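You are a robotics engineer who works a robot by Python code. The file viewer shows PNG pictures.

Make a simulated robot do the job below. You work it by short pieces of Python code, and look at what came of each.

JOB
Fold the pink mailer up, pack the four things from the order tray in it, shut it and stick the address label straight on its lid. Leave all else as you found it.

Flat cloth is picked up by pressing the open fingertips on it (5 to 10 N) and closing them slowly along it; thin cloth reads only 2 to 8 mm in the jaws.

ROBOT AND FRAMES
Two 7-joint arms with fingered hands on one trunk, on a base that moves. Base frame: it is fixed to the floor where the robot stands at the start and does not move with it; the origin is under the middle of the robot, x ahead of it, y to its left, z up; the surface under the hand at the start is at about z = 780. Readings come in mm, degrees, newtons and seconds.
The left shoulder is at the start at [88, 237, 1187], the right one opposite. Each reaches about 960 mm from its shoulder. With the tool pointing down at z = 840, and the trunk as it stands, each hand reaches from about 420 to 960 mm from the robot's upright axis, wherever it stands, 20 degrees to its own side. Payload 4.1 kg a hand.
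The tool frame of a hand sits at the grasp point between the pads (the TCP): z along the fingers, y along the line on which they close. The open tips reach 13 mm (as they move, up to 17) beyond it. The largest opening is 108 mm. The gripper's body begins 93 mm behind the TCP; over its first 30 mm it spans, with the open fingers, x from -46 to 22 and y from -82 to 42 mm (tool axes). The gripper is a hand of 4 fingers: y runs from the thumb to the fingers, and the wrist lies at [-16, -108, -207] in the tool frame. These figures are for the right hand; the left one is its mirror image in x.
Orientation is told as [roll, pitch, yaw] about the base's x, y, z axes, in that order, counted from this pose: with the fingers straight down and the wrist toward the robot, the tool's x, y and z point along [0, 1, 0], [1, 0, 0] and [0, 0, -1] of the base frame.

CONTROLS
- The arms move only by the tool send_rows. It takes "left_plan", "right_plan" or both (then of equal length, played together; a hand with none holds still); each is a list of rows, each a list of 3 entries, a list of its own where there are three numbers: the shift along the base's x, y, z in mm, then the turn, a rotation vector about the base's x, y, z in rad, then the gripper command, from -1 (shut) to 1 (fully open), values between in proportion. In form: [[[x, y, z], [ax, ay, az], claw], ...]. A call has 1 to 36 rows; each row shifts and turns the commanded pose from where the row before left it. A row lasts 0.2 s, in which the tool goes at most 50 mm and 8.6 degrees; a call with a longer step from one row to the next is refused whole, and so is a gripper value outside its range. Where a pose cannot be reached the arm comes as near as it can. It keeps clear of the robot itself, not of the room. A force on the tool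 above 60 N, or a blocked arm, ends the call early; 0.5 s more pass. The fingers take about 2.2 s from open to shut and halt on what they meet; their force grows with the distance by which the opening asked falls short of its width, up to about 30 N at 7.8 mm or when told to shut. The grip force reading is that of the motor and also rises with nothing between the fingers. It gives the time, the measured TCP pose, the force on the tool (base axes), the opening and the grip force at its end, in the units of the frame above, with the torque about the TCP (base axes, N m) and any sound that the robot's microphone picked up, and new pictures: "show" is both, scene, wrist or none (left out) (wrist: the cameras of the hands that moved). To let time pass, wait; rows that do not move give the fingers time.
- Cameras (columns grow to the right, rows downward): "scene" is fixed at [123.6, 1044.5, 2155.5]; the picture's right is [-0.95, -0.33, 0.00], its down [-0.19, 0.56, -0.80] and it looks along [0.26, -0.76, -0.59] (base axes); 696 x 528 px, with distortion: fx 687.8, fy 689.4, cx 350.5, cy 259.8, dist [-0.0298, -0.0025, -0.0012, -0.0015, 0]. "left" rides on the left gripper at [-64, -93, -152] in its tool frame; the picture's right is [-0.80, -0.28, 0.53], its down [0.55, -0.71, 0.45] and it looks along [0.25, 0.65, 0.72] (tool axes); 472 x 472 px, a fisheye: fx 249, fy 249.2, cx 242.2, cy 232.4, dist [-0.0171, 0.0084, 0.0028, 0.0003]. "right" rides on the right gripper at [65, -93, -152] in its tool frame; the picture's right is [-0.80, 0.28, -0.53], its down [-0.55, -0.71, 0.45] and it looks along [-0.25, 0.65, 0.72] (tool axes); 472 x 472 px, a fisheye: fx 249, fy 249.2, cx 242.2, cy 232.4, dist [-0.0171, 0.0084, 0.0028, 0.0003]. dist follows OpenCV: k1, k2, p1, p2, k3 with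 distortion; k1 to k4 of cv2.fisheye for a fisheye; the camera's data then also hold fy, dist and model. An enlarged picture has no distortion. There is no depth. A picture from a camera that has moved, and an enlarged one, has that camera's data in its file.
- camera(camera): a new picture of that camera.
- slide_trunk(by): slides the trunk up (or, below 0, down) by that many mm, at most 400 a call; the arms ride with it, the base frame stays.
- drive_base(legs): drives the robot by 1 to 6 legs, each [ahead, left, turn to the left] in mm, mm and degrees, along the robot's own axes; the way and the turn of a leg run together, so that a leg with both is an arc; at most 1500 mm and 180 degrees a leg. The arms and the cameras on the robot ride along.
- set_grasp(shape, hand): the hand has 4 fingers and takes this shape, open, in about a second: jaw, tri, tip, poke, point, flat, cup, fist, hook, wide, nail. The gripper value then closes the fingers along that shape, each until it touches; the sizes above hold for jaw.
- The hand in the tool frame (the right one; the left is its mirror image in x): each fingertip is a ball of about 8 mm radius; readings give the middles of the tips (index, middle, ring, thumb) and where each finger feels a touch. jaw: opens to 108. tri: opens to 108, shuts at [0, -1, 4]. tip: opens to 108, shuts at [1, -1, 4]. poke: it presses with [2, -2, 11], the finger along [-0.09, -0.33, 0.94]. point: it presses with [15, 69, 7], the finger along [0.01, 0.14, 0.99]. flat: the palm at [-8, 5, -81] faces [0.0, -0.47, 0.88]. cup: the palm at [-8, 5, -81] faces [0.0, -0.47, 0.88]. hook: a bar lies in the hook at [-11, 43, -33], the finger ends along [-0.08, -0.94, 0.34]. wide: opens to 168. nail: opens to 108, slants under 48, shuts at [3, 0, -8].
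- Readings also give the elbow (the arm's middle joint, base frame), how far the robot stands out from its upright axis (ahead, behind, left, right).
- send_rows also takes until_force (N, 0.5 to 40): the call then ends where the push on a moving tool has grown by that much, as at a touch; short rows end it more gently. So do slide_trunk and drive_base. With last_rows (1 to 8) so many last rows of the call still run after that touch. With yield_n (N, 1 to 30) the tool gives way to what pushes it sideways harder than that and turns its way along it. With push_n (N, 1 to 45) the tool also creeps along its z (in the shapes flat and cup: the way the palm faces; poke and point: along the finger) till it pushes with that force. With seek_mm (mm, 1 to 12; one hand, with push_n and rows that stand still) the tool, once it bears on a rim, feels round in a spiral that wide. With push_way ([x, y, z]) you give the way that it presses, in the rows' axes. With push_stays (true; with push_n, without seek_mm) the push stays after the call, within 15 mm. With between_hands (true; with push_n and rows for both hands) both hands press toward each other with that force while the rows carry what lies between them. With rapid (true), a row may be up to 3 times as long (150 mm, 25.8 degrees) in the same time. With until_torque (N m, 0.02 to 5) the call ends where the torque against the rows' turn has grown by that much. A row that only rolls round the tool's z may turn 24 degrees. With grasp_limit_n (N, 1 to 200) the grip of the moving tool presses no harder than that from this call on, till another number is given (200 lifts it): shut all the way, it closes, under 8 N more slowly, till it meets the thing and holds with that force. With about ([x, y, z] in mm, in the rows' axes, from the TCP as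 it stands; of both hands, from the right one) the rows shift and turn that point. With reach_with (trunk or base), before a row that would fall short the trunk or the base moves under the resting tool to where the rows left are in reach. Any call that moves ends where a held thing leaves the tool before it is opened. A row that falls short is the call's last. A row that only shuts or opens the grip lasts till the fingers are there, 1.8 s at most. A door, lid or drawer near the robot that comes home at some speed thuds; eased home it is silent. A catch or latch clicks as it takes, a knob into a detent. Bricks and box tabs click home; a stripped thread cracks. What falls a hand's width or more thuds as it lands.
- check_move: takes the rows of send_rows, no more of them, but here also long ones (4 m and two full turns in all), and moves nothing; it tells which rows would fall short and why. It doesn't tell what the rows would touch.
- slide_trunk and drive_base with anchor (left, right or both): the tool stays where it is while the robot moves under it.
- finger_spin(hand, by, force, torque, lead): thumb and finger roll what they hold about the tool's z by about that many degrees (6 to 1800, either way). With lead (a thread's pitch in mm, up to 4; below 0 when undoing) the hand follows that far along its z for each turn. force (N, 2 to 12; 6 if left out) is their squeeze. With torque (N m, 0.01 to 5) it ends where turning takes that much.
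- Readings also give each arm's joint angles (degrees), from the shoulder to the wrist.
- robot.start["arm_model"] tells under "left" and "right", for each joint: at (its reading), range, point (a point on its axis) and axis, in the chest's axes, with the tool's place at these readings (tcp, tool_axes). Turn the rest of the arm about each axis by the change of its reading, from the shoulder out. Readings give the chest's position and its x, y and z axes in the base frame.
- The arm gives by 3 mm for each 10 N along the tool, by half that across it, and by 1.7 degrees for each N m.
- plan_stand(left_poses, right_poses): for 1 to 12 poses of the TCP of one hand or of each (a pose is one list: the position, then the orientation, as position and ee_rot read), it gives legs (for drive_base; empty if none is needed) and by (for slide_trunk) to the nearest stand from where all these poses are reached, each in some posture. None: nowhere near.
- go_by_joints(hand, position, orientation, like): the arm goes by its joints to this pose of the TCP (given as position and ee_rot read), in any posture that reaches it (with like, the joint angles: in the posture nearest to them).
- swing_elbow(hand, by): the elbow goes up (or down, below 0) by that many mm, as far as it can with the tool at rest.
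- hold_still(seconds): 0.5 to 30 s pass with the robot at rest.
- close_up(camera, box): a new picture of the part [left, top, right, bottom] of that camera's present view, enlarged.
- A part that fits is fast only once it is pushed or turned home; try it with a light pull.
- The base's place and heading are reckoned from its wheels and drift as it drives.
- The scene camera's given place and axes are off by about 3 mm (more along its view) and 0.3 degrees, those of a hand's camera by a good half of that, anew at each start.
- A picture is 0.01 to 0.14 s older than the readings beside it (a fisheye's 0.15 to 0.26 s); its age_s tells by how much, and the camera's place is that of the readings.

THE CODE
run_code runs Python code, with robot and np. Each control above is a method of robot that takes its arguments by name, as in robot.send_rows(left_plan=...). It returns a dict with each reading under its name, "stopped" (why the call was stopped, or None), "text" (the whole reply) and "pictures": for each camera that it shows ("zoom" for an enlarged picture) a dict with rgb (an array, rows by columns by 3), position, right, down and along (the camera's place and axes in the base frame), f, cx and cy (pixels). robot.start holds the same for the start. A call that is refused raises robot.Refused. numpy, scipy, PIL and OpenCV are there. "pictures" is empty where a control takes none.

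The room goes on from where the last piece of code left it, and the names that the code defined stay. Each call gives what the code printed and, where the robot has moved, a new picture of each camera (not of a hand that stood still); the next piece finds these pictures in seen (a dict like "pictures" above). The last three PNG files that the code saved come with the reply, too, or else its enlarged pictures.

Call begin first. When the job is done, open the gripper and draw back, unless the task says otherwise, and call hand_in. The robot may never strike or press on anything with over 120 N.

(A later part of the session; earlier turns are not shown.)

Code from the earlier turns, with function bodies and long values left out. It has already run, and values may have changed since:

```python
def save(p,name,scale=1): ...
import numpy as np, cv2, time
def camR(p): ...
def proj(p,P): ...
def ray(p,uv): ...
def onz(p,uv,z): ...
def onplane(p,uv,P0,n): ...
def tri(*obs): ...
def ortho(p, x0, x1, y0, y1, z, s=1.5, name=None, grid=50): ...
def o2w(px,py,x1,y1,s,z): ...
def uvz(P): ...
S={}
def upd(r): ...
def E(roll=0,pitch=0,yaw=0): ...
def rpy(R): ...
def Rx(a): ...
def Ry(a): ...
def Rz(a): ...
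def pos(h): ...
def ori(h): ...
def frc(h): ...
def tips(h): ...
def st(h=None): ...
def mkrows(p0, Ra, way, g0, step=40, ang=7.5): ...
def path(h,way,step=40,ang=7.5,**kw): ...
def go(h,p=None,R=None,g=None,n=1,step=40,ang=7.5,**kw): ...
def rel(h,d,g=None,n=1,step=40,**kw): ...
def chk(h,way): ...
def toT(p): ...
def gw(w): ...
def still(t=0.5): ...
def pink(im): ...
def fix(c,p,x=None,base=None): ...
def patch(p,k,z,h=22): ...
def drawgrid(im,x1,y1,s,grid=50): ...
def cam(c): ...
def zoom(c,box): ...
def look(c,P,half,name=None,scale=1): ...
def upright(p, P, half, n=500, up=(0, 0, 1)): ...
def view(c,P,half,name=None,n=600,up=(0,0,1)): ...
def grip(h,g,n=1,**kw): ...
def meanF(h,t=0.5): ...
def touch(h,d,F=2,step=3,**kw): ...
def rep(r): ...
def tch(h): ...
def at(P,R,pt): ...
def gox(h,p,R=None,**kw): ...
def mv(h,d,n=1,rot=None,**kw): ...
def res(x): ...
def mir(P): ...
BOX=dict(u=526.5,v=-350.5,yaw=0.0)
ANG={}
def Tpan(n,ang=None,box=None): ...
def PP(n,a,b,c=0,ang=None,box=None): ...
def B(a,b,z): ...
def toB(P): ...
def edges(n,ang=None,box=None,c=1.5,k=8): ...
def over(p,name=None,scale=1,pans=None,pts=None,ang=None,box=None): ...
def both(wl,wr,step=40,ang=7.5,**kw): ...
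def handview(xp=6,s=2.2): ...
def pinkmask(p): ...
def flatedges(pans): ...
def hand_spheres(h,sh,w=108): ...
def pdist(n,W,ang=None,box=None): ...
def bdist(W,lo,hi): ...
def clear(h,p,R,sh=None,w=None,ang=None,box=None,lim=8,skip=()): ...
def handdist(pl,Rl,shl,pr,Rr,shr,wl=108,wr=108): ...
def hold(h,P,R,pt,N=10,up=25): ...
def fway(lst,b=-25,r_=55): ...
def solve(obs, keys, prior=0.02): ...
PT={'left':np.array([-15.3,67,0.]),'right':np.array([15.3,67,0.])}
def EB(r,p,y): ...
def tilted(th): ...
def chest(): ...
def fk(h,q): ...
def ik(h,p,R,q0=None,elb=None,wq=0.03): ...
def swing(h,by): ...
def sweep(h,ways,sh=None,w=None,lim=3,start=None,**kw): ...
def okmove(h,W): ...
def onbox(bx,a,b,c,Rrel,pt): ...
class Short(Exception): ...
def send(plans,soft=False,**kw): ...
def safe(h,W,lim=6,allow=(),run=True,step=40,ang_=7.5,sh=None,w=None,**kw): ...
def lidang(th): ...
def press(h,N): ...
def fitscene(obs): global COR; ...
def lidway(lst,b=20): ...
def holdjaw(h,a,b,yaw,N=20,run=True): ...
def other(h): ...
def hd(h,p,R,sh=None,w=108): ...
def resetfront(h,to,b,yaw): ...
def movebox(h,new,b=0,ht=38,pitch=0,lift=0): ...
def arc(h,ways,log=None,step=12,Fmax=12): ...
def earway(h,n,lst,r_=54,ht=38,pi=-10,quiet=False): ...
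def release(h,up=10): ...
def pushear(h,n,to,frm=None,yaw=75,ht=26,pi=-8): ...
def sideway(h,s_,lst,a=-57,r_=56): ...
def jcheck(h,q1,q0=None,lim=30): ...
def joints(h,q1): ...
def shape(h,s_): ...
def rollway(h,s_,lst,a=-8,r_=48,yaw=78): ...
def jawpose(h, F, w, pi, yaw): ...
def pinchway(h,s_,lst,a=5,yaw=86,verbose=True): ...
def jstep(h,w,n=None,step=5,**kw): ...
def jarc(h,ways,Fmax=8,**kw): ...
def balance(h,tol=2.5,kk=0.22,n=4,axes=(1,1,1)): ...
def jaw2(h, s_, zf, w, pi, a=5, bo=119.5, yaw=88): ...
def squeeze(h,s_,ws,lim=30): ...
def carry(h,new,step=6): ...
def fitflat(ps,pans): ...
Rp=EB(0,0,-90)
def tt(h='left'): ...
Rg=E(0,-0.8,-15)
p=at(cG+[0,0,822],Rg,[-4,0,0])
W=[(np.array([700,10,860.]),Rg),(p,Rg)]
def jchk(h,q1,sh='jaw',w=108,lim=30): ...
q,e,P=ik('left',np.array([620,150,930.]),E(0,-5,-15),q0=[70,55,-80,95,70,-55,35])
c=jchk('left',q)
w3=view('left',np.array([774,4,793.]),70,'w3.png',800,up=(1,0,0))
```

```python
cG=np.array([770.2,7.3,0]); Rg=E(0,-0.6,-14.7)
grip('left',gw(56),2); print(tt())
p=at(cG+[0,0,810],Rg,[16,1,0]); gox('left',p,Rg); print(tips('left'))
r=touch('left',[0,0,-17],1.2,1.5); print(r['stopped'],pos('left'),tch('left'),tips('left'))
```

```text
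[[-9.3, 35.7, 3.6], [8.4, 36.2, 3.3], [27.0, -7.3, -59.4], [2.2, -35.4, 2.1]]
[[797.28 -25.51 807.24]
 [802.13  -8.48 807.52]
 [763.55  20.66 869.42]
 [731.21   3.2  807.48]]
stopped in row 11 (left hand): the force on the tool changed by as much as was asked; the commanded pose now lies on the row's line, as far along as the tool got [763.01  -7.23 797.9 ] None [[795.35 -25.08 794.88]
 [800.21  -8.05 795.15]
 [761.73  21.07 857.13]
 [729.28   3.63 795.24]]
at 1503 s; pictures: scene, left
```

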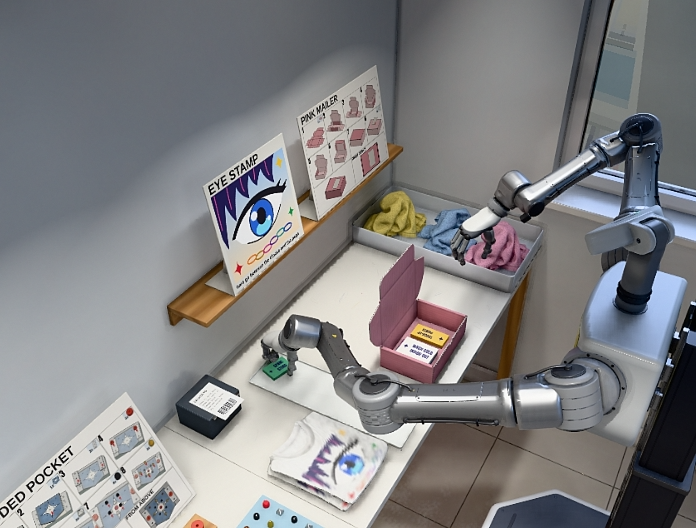

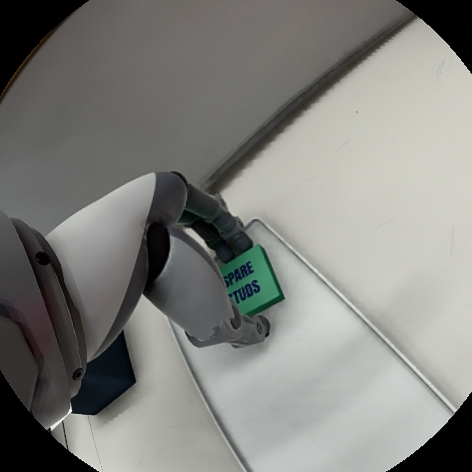

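```python
press('left',3); print(tips('left'))
r=grip('left',gw(20),3,grasp_limit_n=8); print(r['stopped'],meanF('left')); st('left'); print(tch('left'),tips('left'))
mv('left',[-3,0,16],8); print(meanF('left',2)); st('left'); print(tch('left'),tips('left'))
z=look('scene',np.array([770,4,805.]),70,'w4.png')
```

```text
press 2.0 {'T': [723.7, 3.9, 783.4]}
[[794.88 -24.77 794.62]
 [799.73  -7.74 794.89]
 [761.36  21.35 856.95]
 [728.81   3.95 795.1 ]]
None [-0.15  0.58  1.79]
L p [762.3  -4.6 797.4] rpy [ -0.1  -0.8 -14.4] F [0.1 0.5 1.3] w 46.0 gf 8.1 tri elb [ 353.  189. 1063.] q [ 68  32 -75  62  56 -44  40]
{'I': [782.6, -18.8, 793.7], 'M': [788.8, -1.0, 793.5], 'T': [736.0, 4.1, 793.3]} [[787.52 -21.95 793.82]
 [792.81  -3.38 793.49]
 [763.84  23.5  868.28]
 [730.76   5.53 793.83]]
[ 0.01 -0.04 -0.51]
L p [760.9  -7.  812.1] rpy [ -0.1  -0.8 -14.4] F [ 0.2 -0.2 -0.3] w 45.0 gf 7.7 tri elb [ 352.  199. 1071.] q [ 69  34 -74  65  55 -46  42]
{'I': [780.9, -22.1, 808.8], 'M': [787.0, -4.7, 808.5], 'T': [735.7, 2.1, 809.6]} [[787.2  -22.77 808.12]
 [791.45  -5.79 808.19]
 [762.48  21.09 882.98]
 [729.41   3.12 808.53]]
at 1511 s; pictures: scene, left, w4.png
```

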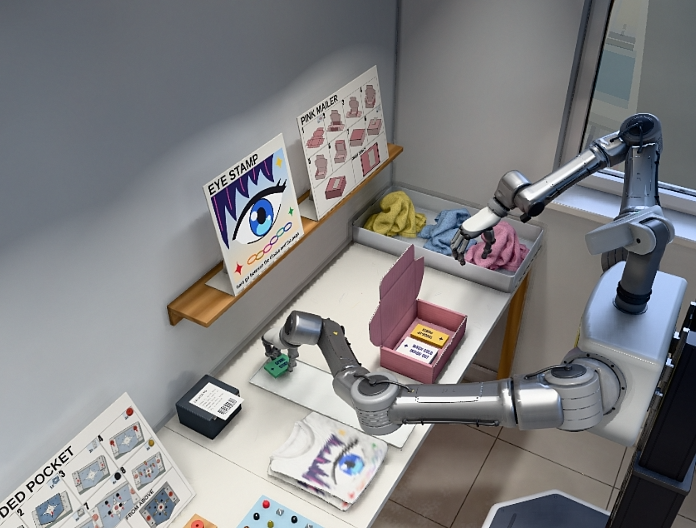

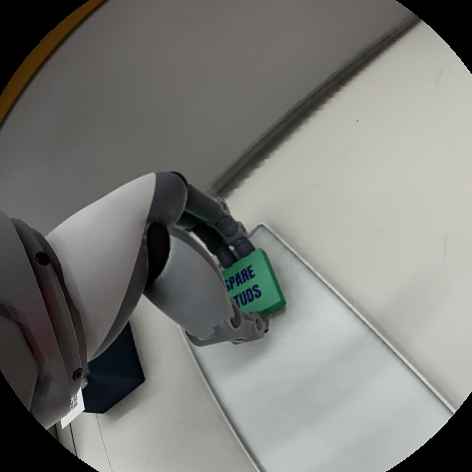

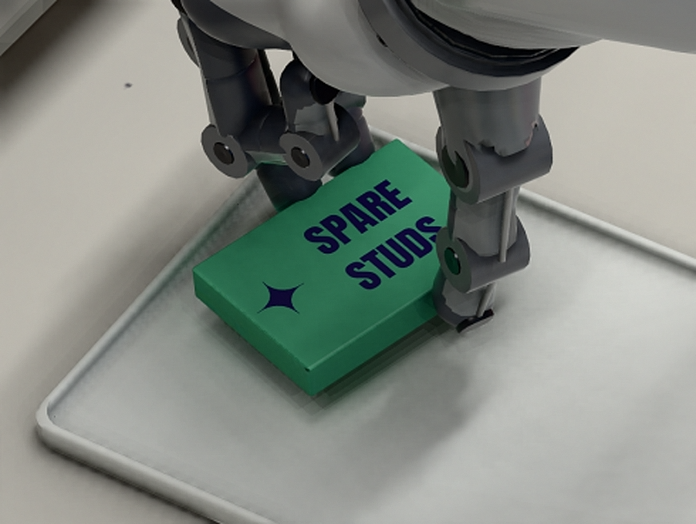

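```python
pG=at(B(9,31,0),Rp,[15,0,0])
W=[(np.array([740,0,828.]),Rg),(np.array([560,15,830.]),E(0,0,-50)),(np.array([460,10,830.]),Rp)]
safe('left',W,sh='jaw',w=50,step=25,ang_=5); print(meanF('left',1),tch('left'))
pr=view('right',pos('left')+[10,0,-8],70,'w4.png',600); st('left')
```

```text
[-0.07 -0.13 -0.19] {'I': [451.7, -13.8, 825.5], 'M': [469.3, -14.2, 826.3], 'T': [462.8, 36.2, 828.4]}
L p [460.2   9.7 830.6] rpy [ -0.1   0.2 -89.5] F [-0.5 -0.5  0.4] w 44.3 gf 7.8 tri elb [ 253.  368. 1142.] q [ 66  65 -77 117 101 -44 -35]
at 1516 s; pictures: scene, left, w4.png
```

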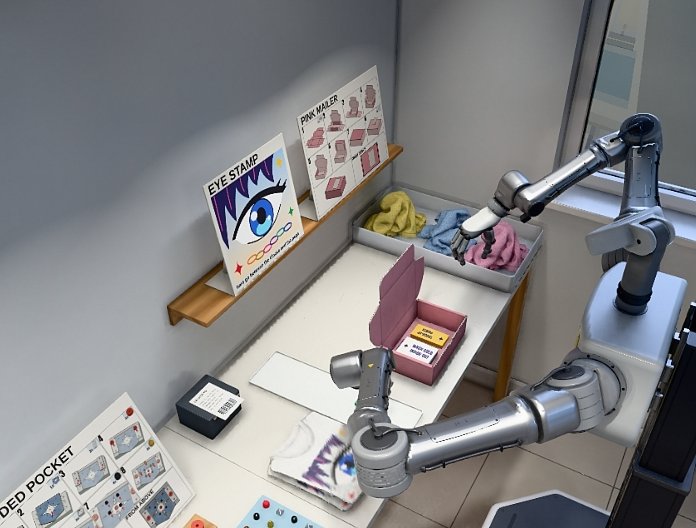

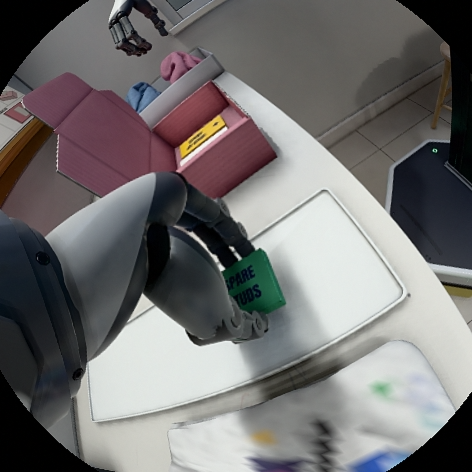

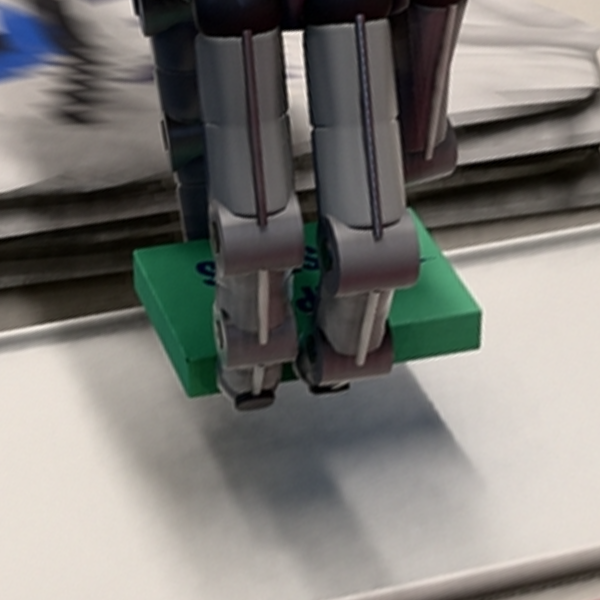

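```python
safe('left',[(np.array([pG[0],-70,835.]),Rp),(np.array([pG[0],-75,888.]),Rp),(np.r_[pG[:2],888],Rp)],sh='jaw',w=50,step=20,ang_=3)
gox('left',np.r_[pG[:2],850],Rp,step=12)
r=touch('left',[0,0,-40],1.5,2,soft=True); print(r['stopped'],toB(pos('left')),tch('left'))
mv('left',[0,0,0.7],1)
grip('left',gw(60),3); print(tch('left')); mv('left',[0,0,20],4); mv('left',[0,0,70],4); still()
pl=cam('left'); over(pl,'l.png',2); st('left')
pr=cam('right'); over(pr,'r.png',2)
```

```text
stopped in row 19 (left hand): the force on the tool changed by as much as was asked; the commanded pose now lies on the row's line, as far along as the tool got [-5.19 29.74 35.4 ] {'I': [445.9, -264.9, 811.1], 'M': [464.3, -265.7, 811.1], 'T': [457.7, -215.6, 812.5]}
None
L p [ 456.4 -241.2  903.8] rpy [ -0.1  -0.3 -89.6] F [ 1.  -0.2 -0.2] w 60.1 gf 0.0 tri elb [ 368.  198. 1141.] q [ 80  37 -77 112  85 -48   0]
at 1533 s; pictures: scene, left, l.png, r.png
```

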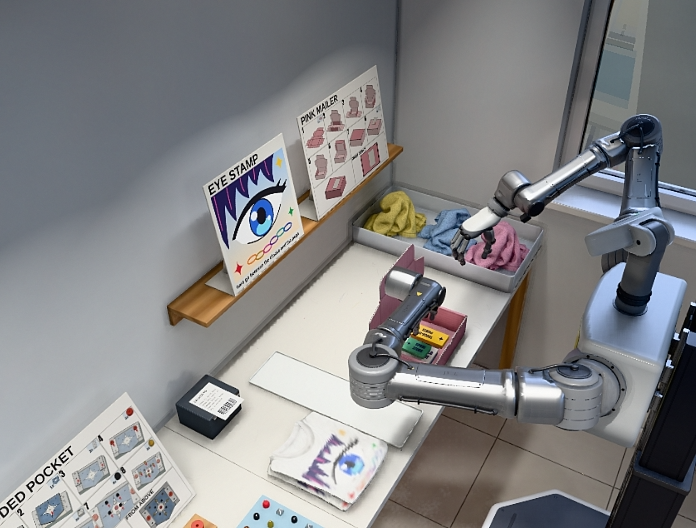

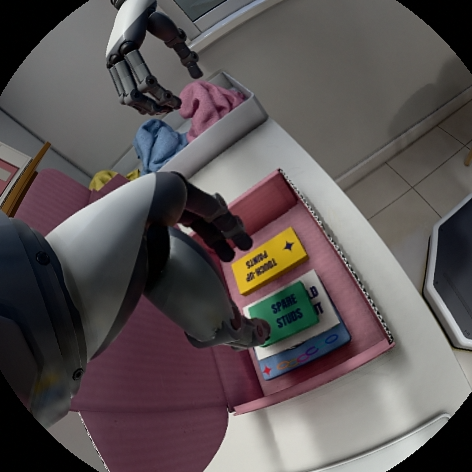

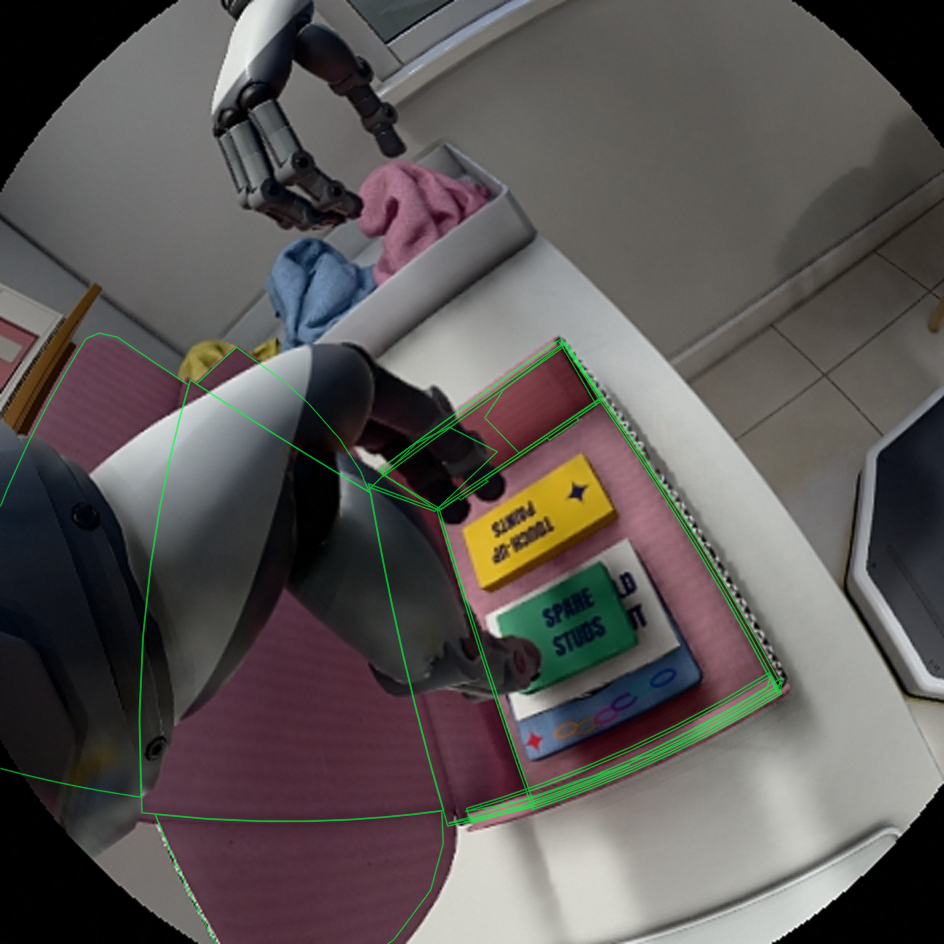

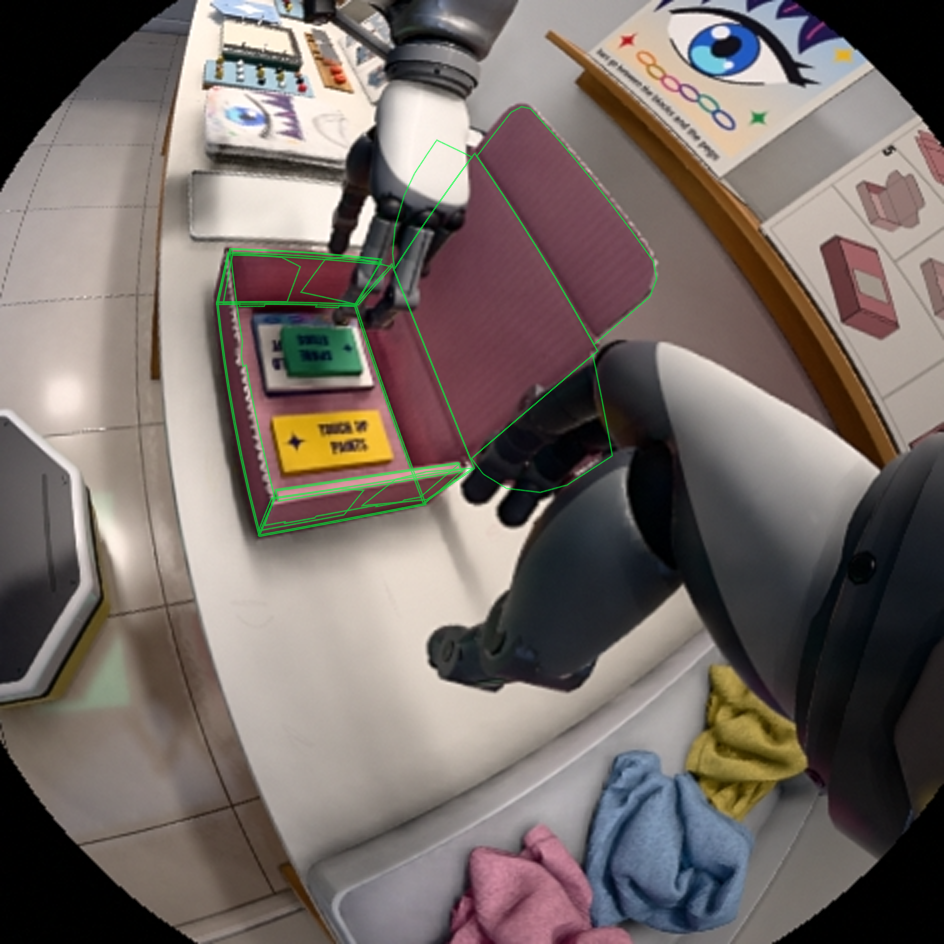

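```python
r=rep(robot.slide_trunk(by=110,anchor='both')); print(r['stopped'],S['chest position']); st()
still()
r1=view('right',PP('wR',215,-130),120,None,800); over(r1,'r1.png',1)
l1=view('left',PP('wL',160,115),70,None,700); over(l1,'l1.png',1)
r2=view('right',B(70,-112,55),55,None,700); over(r2,'r2.png',1)
```

```text
None [-112.4, -139.4, 1259.6]
L p [ 456.5 -242.3  904.3] rpy [ -0.1  -0.3 -89.6] F [0.1 0.  0.5] w 60.1 gf 0.1 tri elb [ 359.  188. 1187.] q [ 72  33 -83 106  76 -42  -3]
R p [ 416.3 -478.5  988.7] rpy [ 0.  0. 45.] F [ 0.2  0.9 -0.4] w 54.0 gf 0.1 jaw elb [ 125. -734. 1398.] q [ 103   93 -137  133   49  -14   37]
at 1535 s; pictures: scene, r1.png, l1.png, r2.png
```

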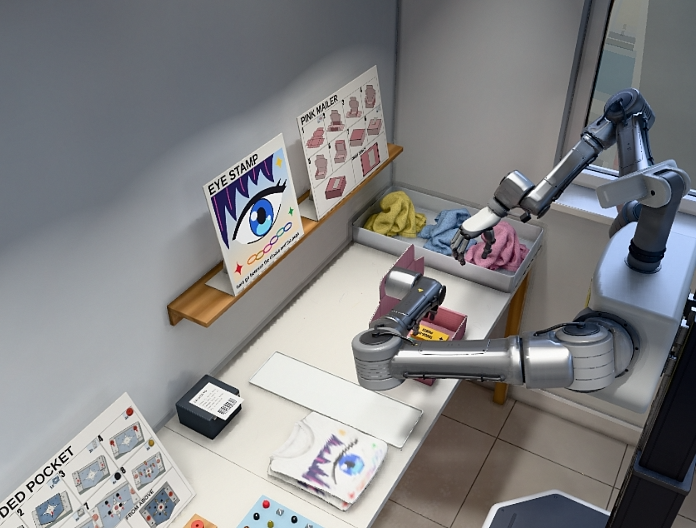

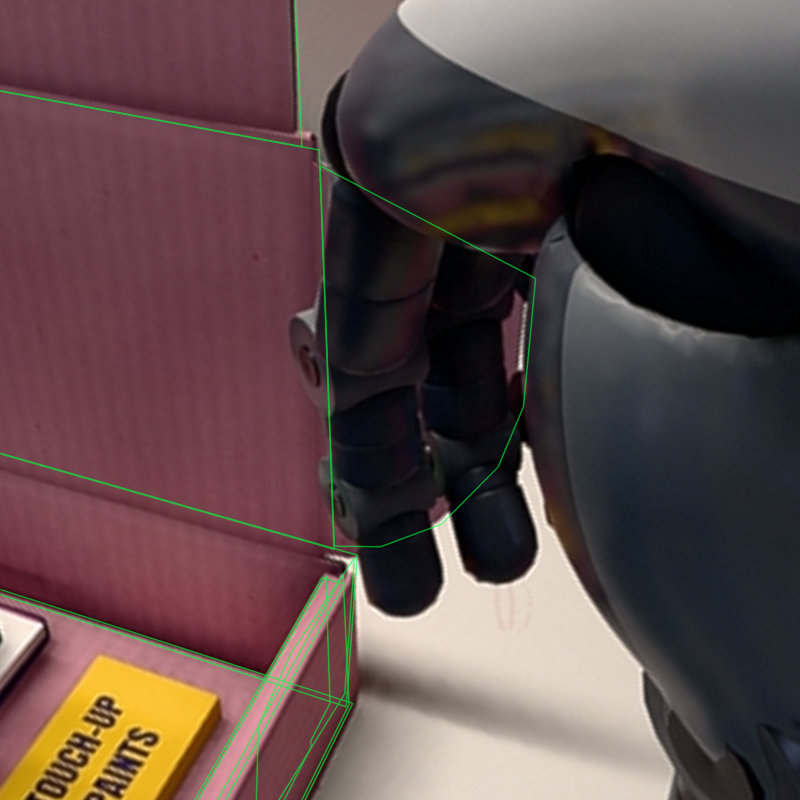

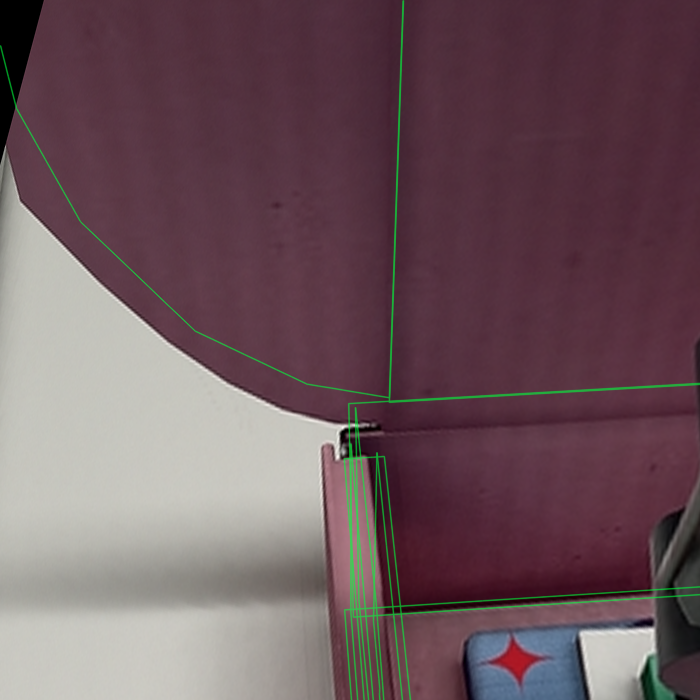

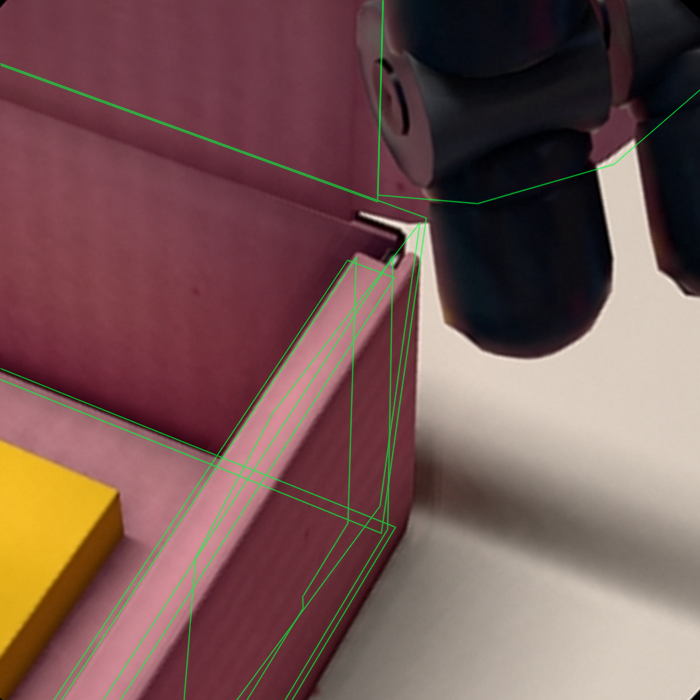

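```python
hl=((144.5,-107),(144.5,107)); fl=((293.5,-107),(293.5,107)); bl=((76.5,-107),(76.5,107))
obs=[(l1,'back',hl,(380,432)),(l1,'back',hl,(700,415)),(r2,'back',hl,(0,100)),(r2,'back',hl,(355,222)),(r1,'lid',fl,(0,92)),(r1,'lid',(293.5,-107),(313,135)),
     (l1,'base',((75,-107),(75,107)),(400,617)),(l1,'base',((75,-107),(75,107)),(690,596)),(r2,'base',((75,-107),(75,107)),(0,368)),(r2,'base',((75,-107),(75,107)),(215,454))]
solve(obs,['back','lid','u'])
over(r1,'r1.png',1);over(l1,'l1.png',1);over(r2,'r2.png',1)
print(tri((l1,(345,445)),(l1,(345,445))) if False else '', toB(onz(l1,(323,447),852)),toB(onz(l1,(370,457),852)),toB(onz(r2,(416,254),852)),toB(onz(r2,(356,253),852)))
```

```text
{'back': 84.6, 'lid': 0.9, 'u': 460.9} res 2.4
 [ 76.22 121.48  72.  ] [ 73.16 112.34  72.  ] [  78.85 -118.83   72.  ] [  74.94 -110.51   72.  ]
at 1535 s; pictures: r1.png, l1.png, r2.png
```

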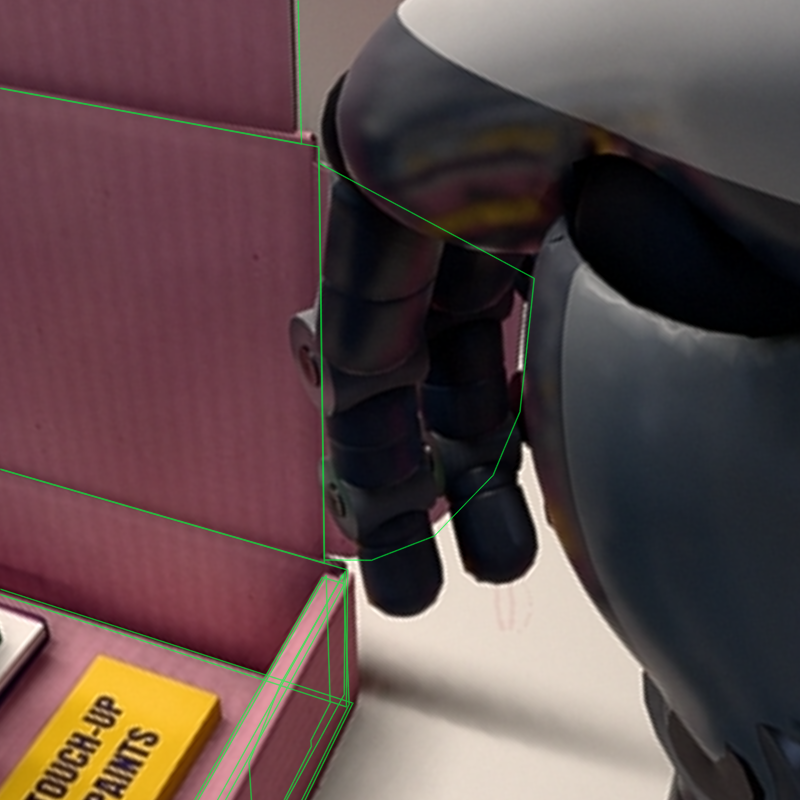

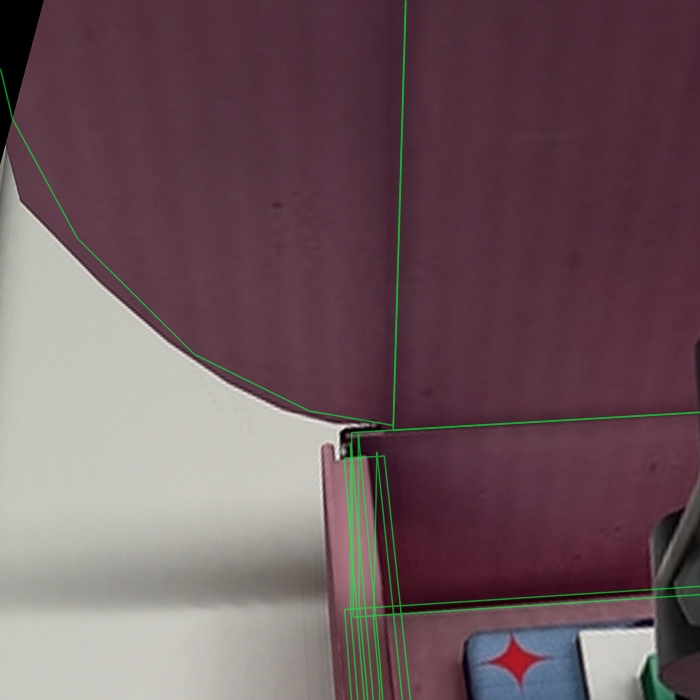

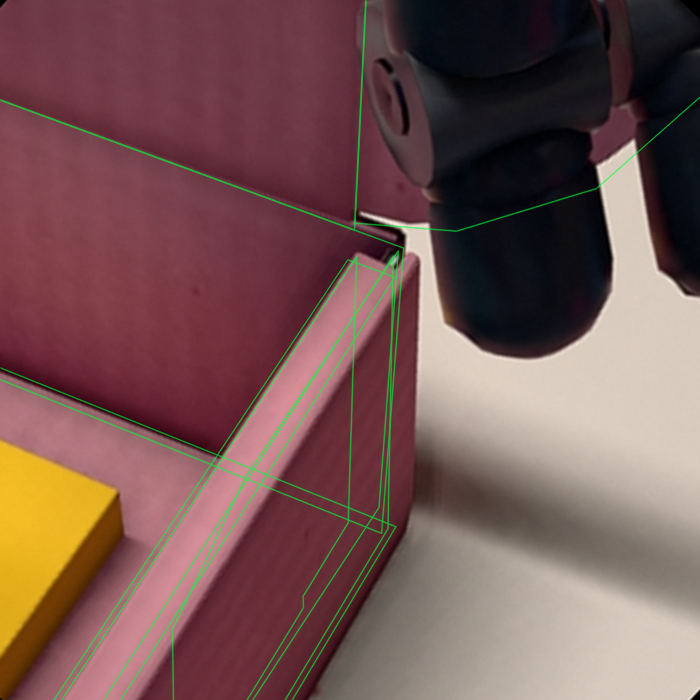

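```python
BOX['v']+=1.2
pl=cam('left')
im=ortho(pl,360,560,-400,-140,797,3.2,'o1.png',grid=20)
pr=cam('right')
im=ortho(pr,360,560,-400,-140,797,3.2,'o2.png',grid=20)
print(BOX)
```

```text
{'u': 460.8771815739258, 'v': -270.37329091025356, 'yaw': 0.6465695711207045}
at 1535 s; pictures: o1.png, o2.png
```

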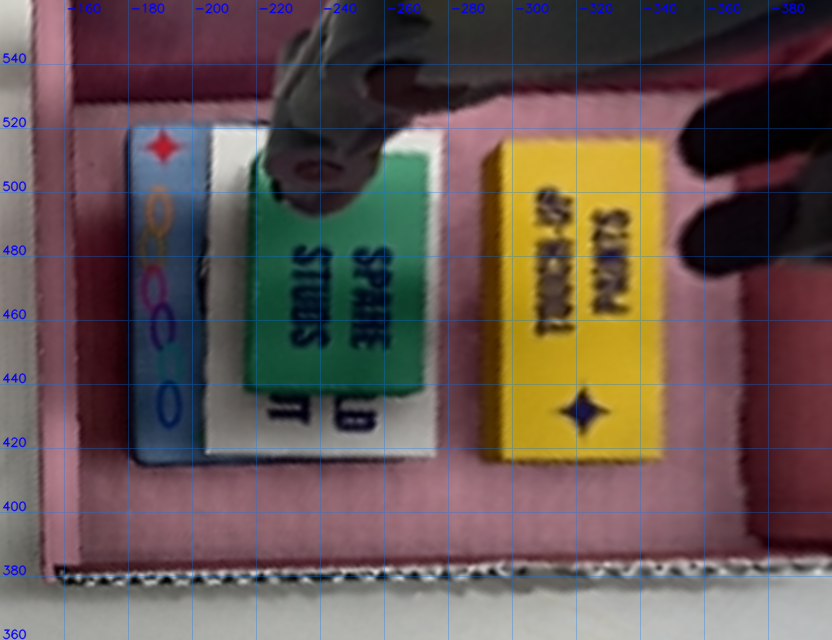

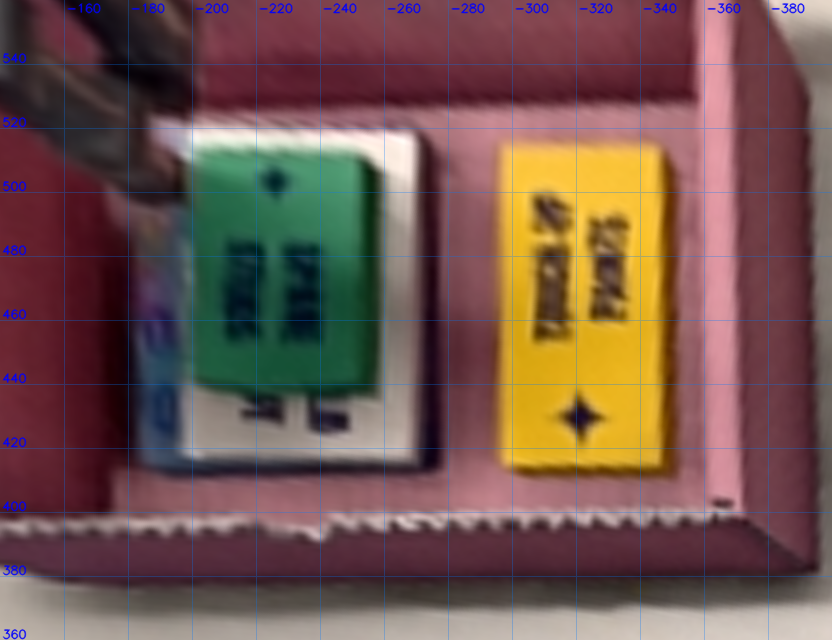

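```python
def wingpose(h,ph,l,yaw,pi=-35,s=238,c=-9.5,an=None):
    n='wR' if h=='right' else 'wL'; sg=-1 if h=='right' else 1
    an=dict(ANG if an is None else an); an[n]=ph; R=EB(0,pi,-sg*yaw)
    return at(PP(n,s,sg*(107+l),c,an),R,PT[h]),R,an
WP=[(0,54,104),(20,53,102),(40,51,98),(60,48,92),(80,45,84),(100,42,76),(120,40,68)]
for ph,l,y in WP:
    p,R,an=wingpose('right',ph,l,y); print(ph,p.round(),clear('right',p,R,'point',0,ang=an,lim=8))
W=[wingpose('right',0,90,104,c=-30)[:2]]+[wingpose('right',*w)[:2] for w in WP]
print(okmove('right',[(np.array([480,-520,960.]),EB(0,-20,80))]+W))
print(PT)
```

```text
0 [ 591. -479.  903.] {'wR': ('Itip', 0.8)}
20 [ 571. -480.  905.] {'wR': ('Itip', 0.8)}
40 [ 551. -474.  906.] {'wR': ('Itip', 0.8)}
60 [ 534. -463.  907.] {'wR': ('Itip', 0.8)}
80 [ 520. -450.  907.] {'wR': ('Itip', 0.8)}
100 [ 512. -436.  907.] {'wR': ('Itip', 0.8)}
120 [ 507. -422.  907.] {'wR': ('Itip', 0.8)}
(False, 'right hand would fall short: row 4, 5, 6 (row 4: the arm is stretched; short by 44.0 mm and 8.0 degrees; another posture of the arm reaches the last pose; with reach_with the robot looks for a place from which the rows are in reach)')
{'left': array([-15.3,  67. ,   0. ]), 'right': array([15.3, 67. ,  0. ])}
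at 1535 s; pictures: scene
```

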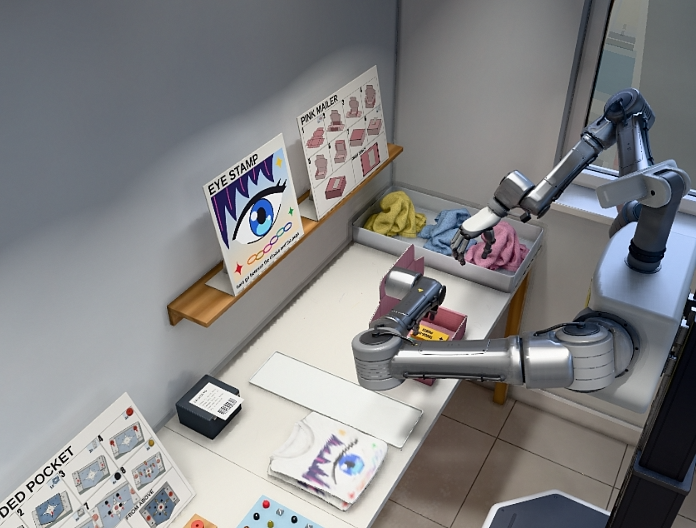

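```python
print(S['robot x, y, heading'],S['stands out'])
for y in (100,90,80,70):
    for pi in (-10,-25,-40):
        p,R,an=wingpose('right',0,54,y,pi); p2,_,_=wingpose('right',0,85,y,pi,c=-22)
        q,e,P=ik('right',p2,R); c=clear('right',p,R,'point',0,ang=an,lim=8,); 
        P_,r_,nm=hand_spheres('right','point',0); Wd=p+P_@R.T; d=pdist('wR',Wd,an)-r_; o=np.argsort(d)[:3]
        print(y,pi,round(e,1),q.round(),P[3].round(),[(nm[i],round(d[i],1)) for i in o])
```

```text
[-112.5, -136.0, -10.9] [597.0, 289.0, 404.0, 666.0]
100 -10 0.2 [  78.   47. -144.   33.   20.   87.   45.] [ 336. -583. 1237.] [('I2', np.float64(0.6)), ('I3', np.float64(0.6)), ('I3', np.float64(0.7))]
100 -25 16.1 [  67.   42. -144.   16.   35.  101.   45.] [ 322. -574. 1156.] [('Itip', np.float64(0.8)), ('Itip', np.float64(0.9)), ('Itip', np.float64(1.0))]
100 -40 38.3 [  62.   41. -144.   18.   47.  105.   43.] [ 310. -577. 1129.] [('Itip', np.float64(0.8)), ('Itip', np.float64(1.0)), ('Itip', np.float64(1.3))]
90 -10 0.1 [  84.   54. -144.   52.   21.   72.   47.] [ 320. -613. 1284.] [('I2', np.float64(-0.0)), ('I2', np.float64(0.1)), ('I2', np.float64(0.3))]
90 -25 0.3 [  72.   48. -144.   34.   37.   90.   43.] [ 320. -601. 1202.] [('I2', np.float64(0.5)), ('I2', np.float64(0.6)), ('I3', np.float64(0.6))]
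90 -40 15.0 [  60.   41. -144.   19.   53.  103.   45.] [ 303. -584. 1122.] [('I3', np.float64(0.7)), ('I3', np.float64(0.7)), ('I3', np.float64(0.7))]
80 -10 0.1 [  87.   60. -144.   65.   24.   59.   48.] [ 299. -637. 1314.] [('I2', np.float64(-1.4)), ('I2', np.float64(-0.9)), ('I2', np.float64(-0.3))]
80 -25 0.1 [  78.   57. -142.   57.   38.   74.   40.] [ 302. -636. 1258.] [('I2', np.float64(-0.9)), ('I2', np.float64(-0.4)), ('I3', np.float64(-0.2))]
80 -40 0.2 [  66.   50. -138.   41.   49.   90.   39.] [ 299. -620. 1176.] [('I3', np.float64(-0.6)), ('I2', np.float64(-0.6)), ('I3', np.float64(-0.4))]
70 -10 0.1 [  90.   65. -144.   77.   29.   47.   49.] [ 277. -657. 1336.] [('I2', np.float64(-2.8)), ('I2', np.float64(-1.9)), ('I2', np.float64(-1.7))]
70 -25 0.1 [  80.   65. -138.   72.   40.   59.   37.] [ 274. -666. 1285.] [('I2', np.float64(-2.4)), ('I2', np.float64(-2.0)), ('I2', np.float64(-1.4))]
70 -40 0.1 [  68.   60. -130.   62.   47.   73.   33.] [ 272. -663. 1219.] [('I2', np.float64(-2.2)), ('I3', np.float64(-2.0)), ('I3', np.float64(-1.5))]
at 1535 s; pictures: none, as the robot has not moved
```

```python
shape('left','jaw')
R=EB(0,0.3,-90); p=at(B(-12,78.5,17+9.5),R,[7,-61,2])
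safe('left',[(p+[0,0,95],R),(p+[0,0,25],R)],lim=4); gox('left',p+[0,0,12],R); print(toB(tips('left')))
r=touch('left',[0,0,-18],2.5,1.5); print(r['stopped'],toB(tips('left')),tch('left'))
press('left',16); print({k:toB(np.array(v)).round(1) for k,v in tch('left').items()},S['left_wrist_torque'])
shape('right','point')
WP=[(0,54,82),(10,54,81),(20,53,80),(30,52,79),(40,51,78),(50,50,76),(60,48,74),(70,47,72),(80,45,70),(90,44,68),(100,42,66),(110,41,64),(120,40,62)]
W=[(np.array([470,-540,950.]),EB(0,-15,70)),wingpose('right',0,95,82,-25,c=-10)[:2],wingpose('right',0,90,82,-25,c=-20)[:2],wingpose('right',0,54,82,-25,c=-18)[:2]]
print(okmove('right',W+[wingpose('right',*w,-25)[:2] for w in WP]))
for w in WP[::2]:
    p,R,an=wingpose('right',*w,-25); print(w,clear('right',p,R,'point',0,ang=an,lim=8),hd('right',p,R,w=0))
safe('right',W,lim=4); still(); st()
pl=cam('left'); over(pl,'l.png',2); pr=cam('right'); over(pr,'r.png',2)
```

```text
[[-25.98 -43.74  36.56]
 [ -6.68 -44.82  36.32]
 [  9.81 -44.93  39.58]
 [-10.54  78.05  38.84]]
stopped in row 10 (left hand): the force on the tool changed by as much as was asked; the commanded pose now lies on the row's line, as far along as the tool got [[-24.68 -44.19  24.96]
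 [ -5.37 -45.31  24.76]
 [ 11.11 -45.43  28.05]
 [ -9.02  77.58  26.63]] {'M': [456.7, -318.8, 795.8]}
press 14.5 {'M': [454.9, -319.0, 794.4], 'T': [451.4, -194.2, 796.8]}
{'M': array([ -6.5, -48.6,  14.4]), 'T': array([-8.6, 76.3, 16.8])} [-0.75, 0.0, -0.07]
(True, 'every row is in reach')
(0, 54, 82) {'wR': ('I2', -0.6)} (150.9, 'R1', 'Itip')
(20, 53, 80) {'wR': ('Itip', 0.8)} (142.3, 'R1', 'Itip')
(40, 51, 78) {'wR': ('Itip', 0.8)} (130.8, 'R1', 'Itip')
(60, 48, 74) {'wR': ('Itip', 0.8)} (117.5, 'R1', 'Itip')
(80, 45, 70) {'wR': ('Itip', 0.8)} (104.1, 'R1', 'Itip')
(100, 42, 66) {'wR': ('Itip', 0.8)} (91.2, 'palm', 'Itip')
(120, 40, 62) {'wR': ('Itip', 0.8)} (80.8, 'palm', 'Itip')
L p [ 444.6 -256.   807. ] rpy [  0.6  -0.7 -89.2] F [ 0.4  1.1 14.2] w 102.2 gf 0.1 jaw elb [ 338.  161. 1118.] q [ 63  27 -88  98  66 -36  -4]
R p [ 577.8 -490.9  911.8] rpy [ -0.3 -24.9  82.6] F [-0.5  0.5  0.4] w 0.0 gf 0.1 point elb [ 227. -666. 1125.] q [ 42  54 -32  65 125 -76 -82]
at 1553 s; pictures: scene, right, left, l.png, r.png
```

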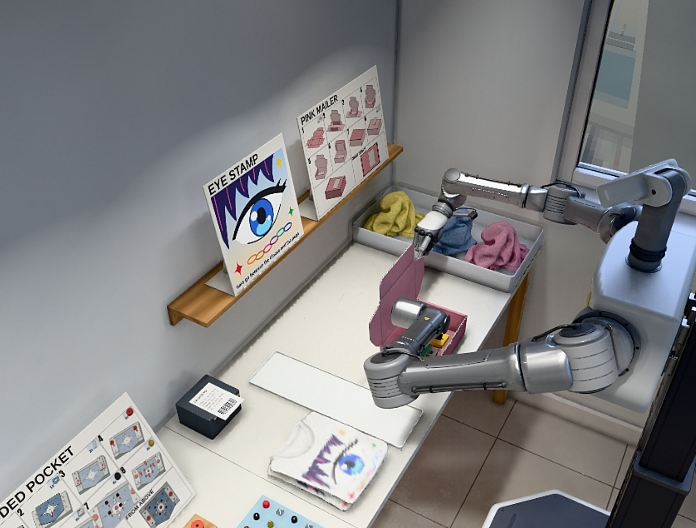

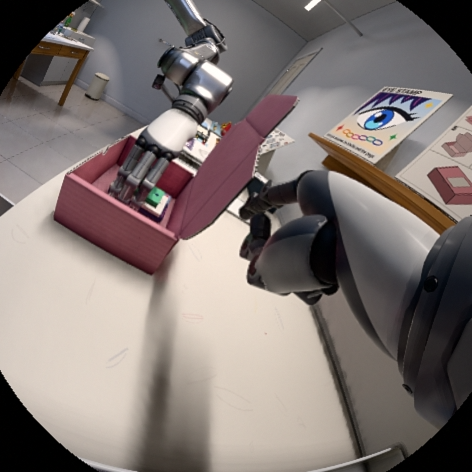

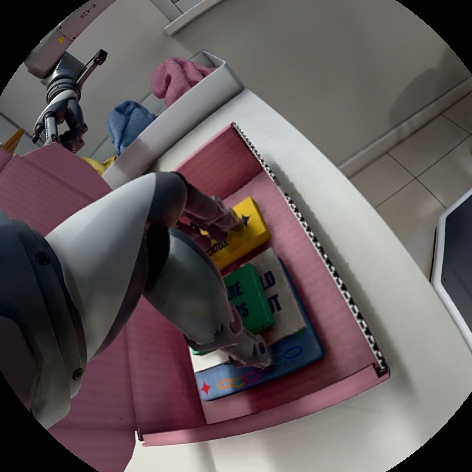

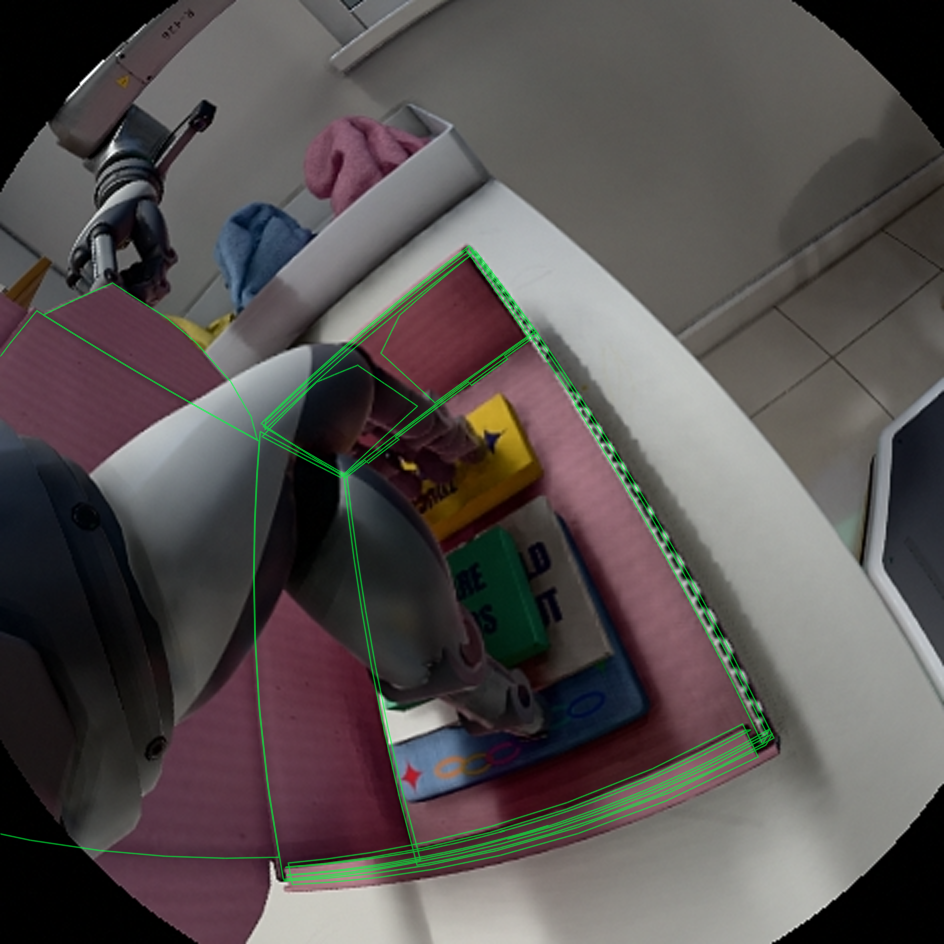

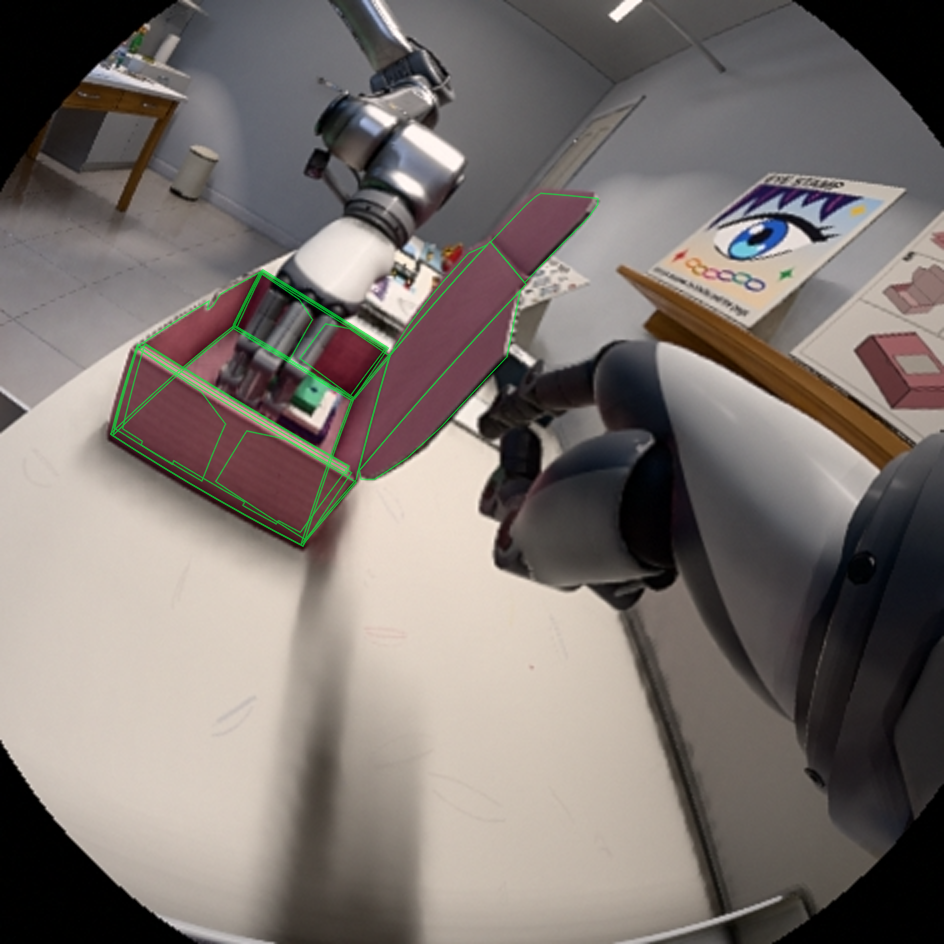

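```python
def wingrun(h,lst,Fmax=8,pi=-25):
    for w in lst:
        p,R,an=wingpose(h,*w,pi); go(h,p,R,step=5,ang=2); F=meanF(h); t=tch(h)
        print(w,F.round(1),{k:toB(np.array(v)).round().tolist() for k,v in (t or {}).items()})
        if np.linalg.norm(F)>Fmax: raise Short('force')
wingrun('right',WP[:6]); print(meanF('left'))
pl=cam('left'); over(pl,'l.png',2,ang=dict(ANG,wR=50)); pr=cam('right'); over(pr,'r.png',2,ang=dict(ANG,wR=50))
```

```text
(0, 54, 82) [-0.1 -0.1  0.1] {}
(10, 54, 81) [ 0.2 -0.4 -0.8] {'I': [82.0, -168.0, 178.0]}
(20, 53, 80) [ 0.8  0.1 -0.5] {'I': [72.0, -168.0, 179.0]}
(30, 52, 79) [0.8 0.  0.1] {'I': [64.0, -166.0, 180.0]}
(40, 51, 78) [ 1.3 -0.8 -0. ] {'I': [57.0, -153.0, 163.0]}
(50, 50, 76) [ 2.2 -1.4  0.3] {'I': [52.0, -144.0, 165.0]}
[-0.65  0.98 14.54]
at 1564 s; pictures: scene, right, l.png, r.png
```

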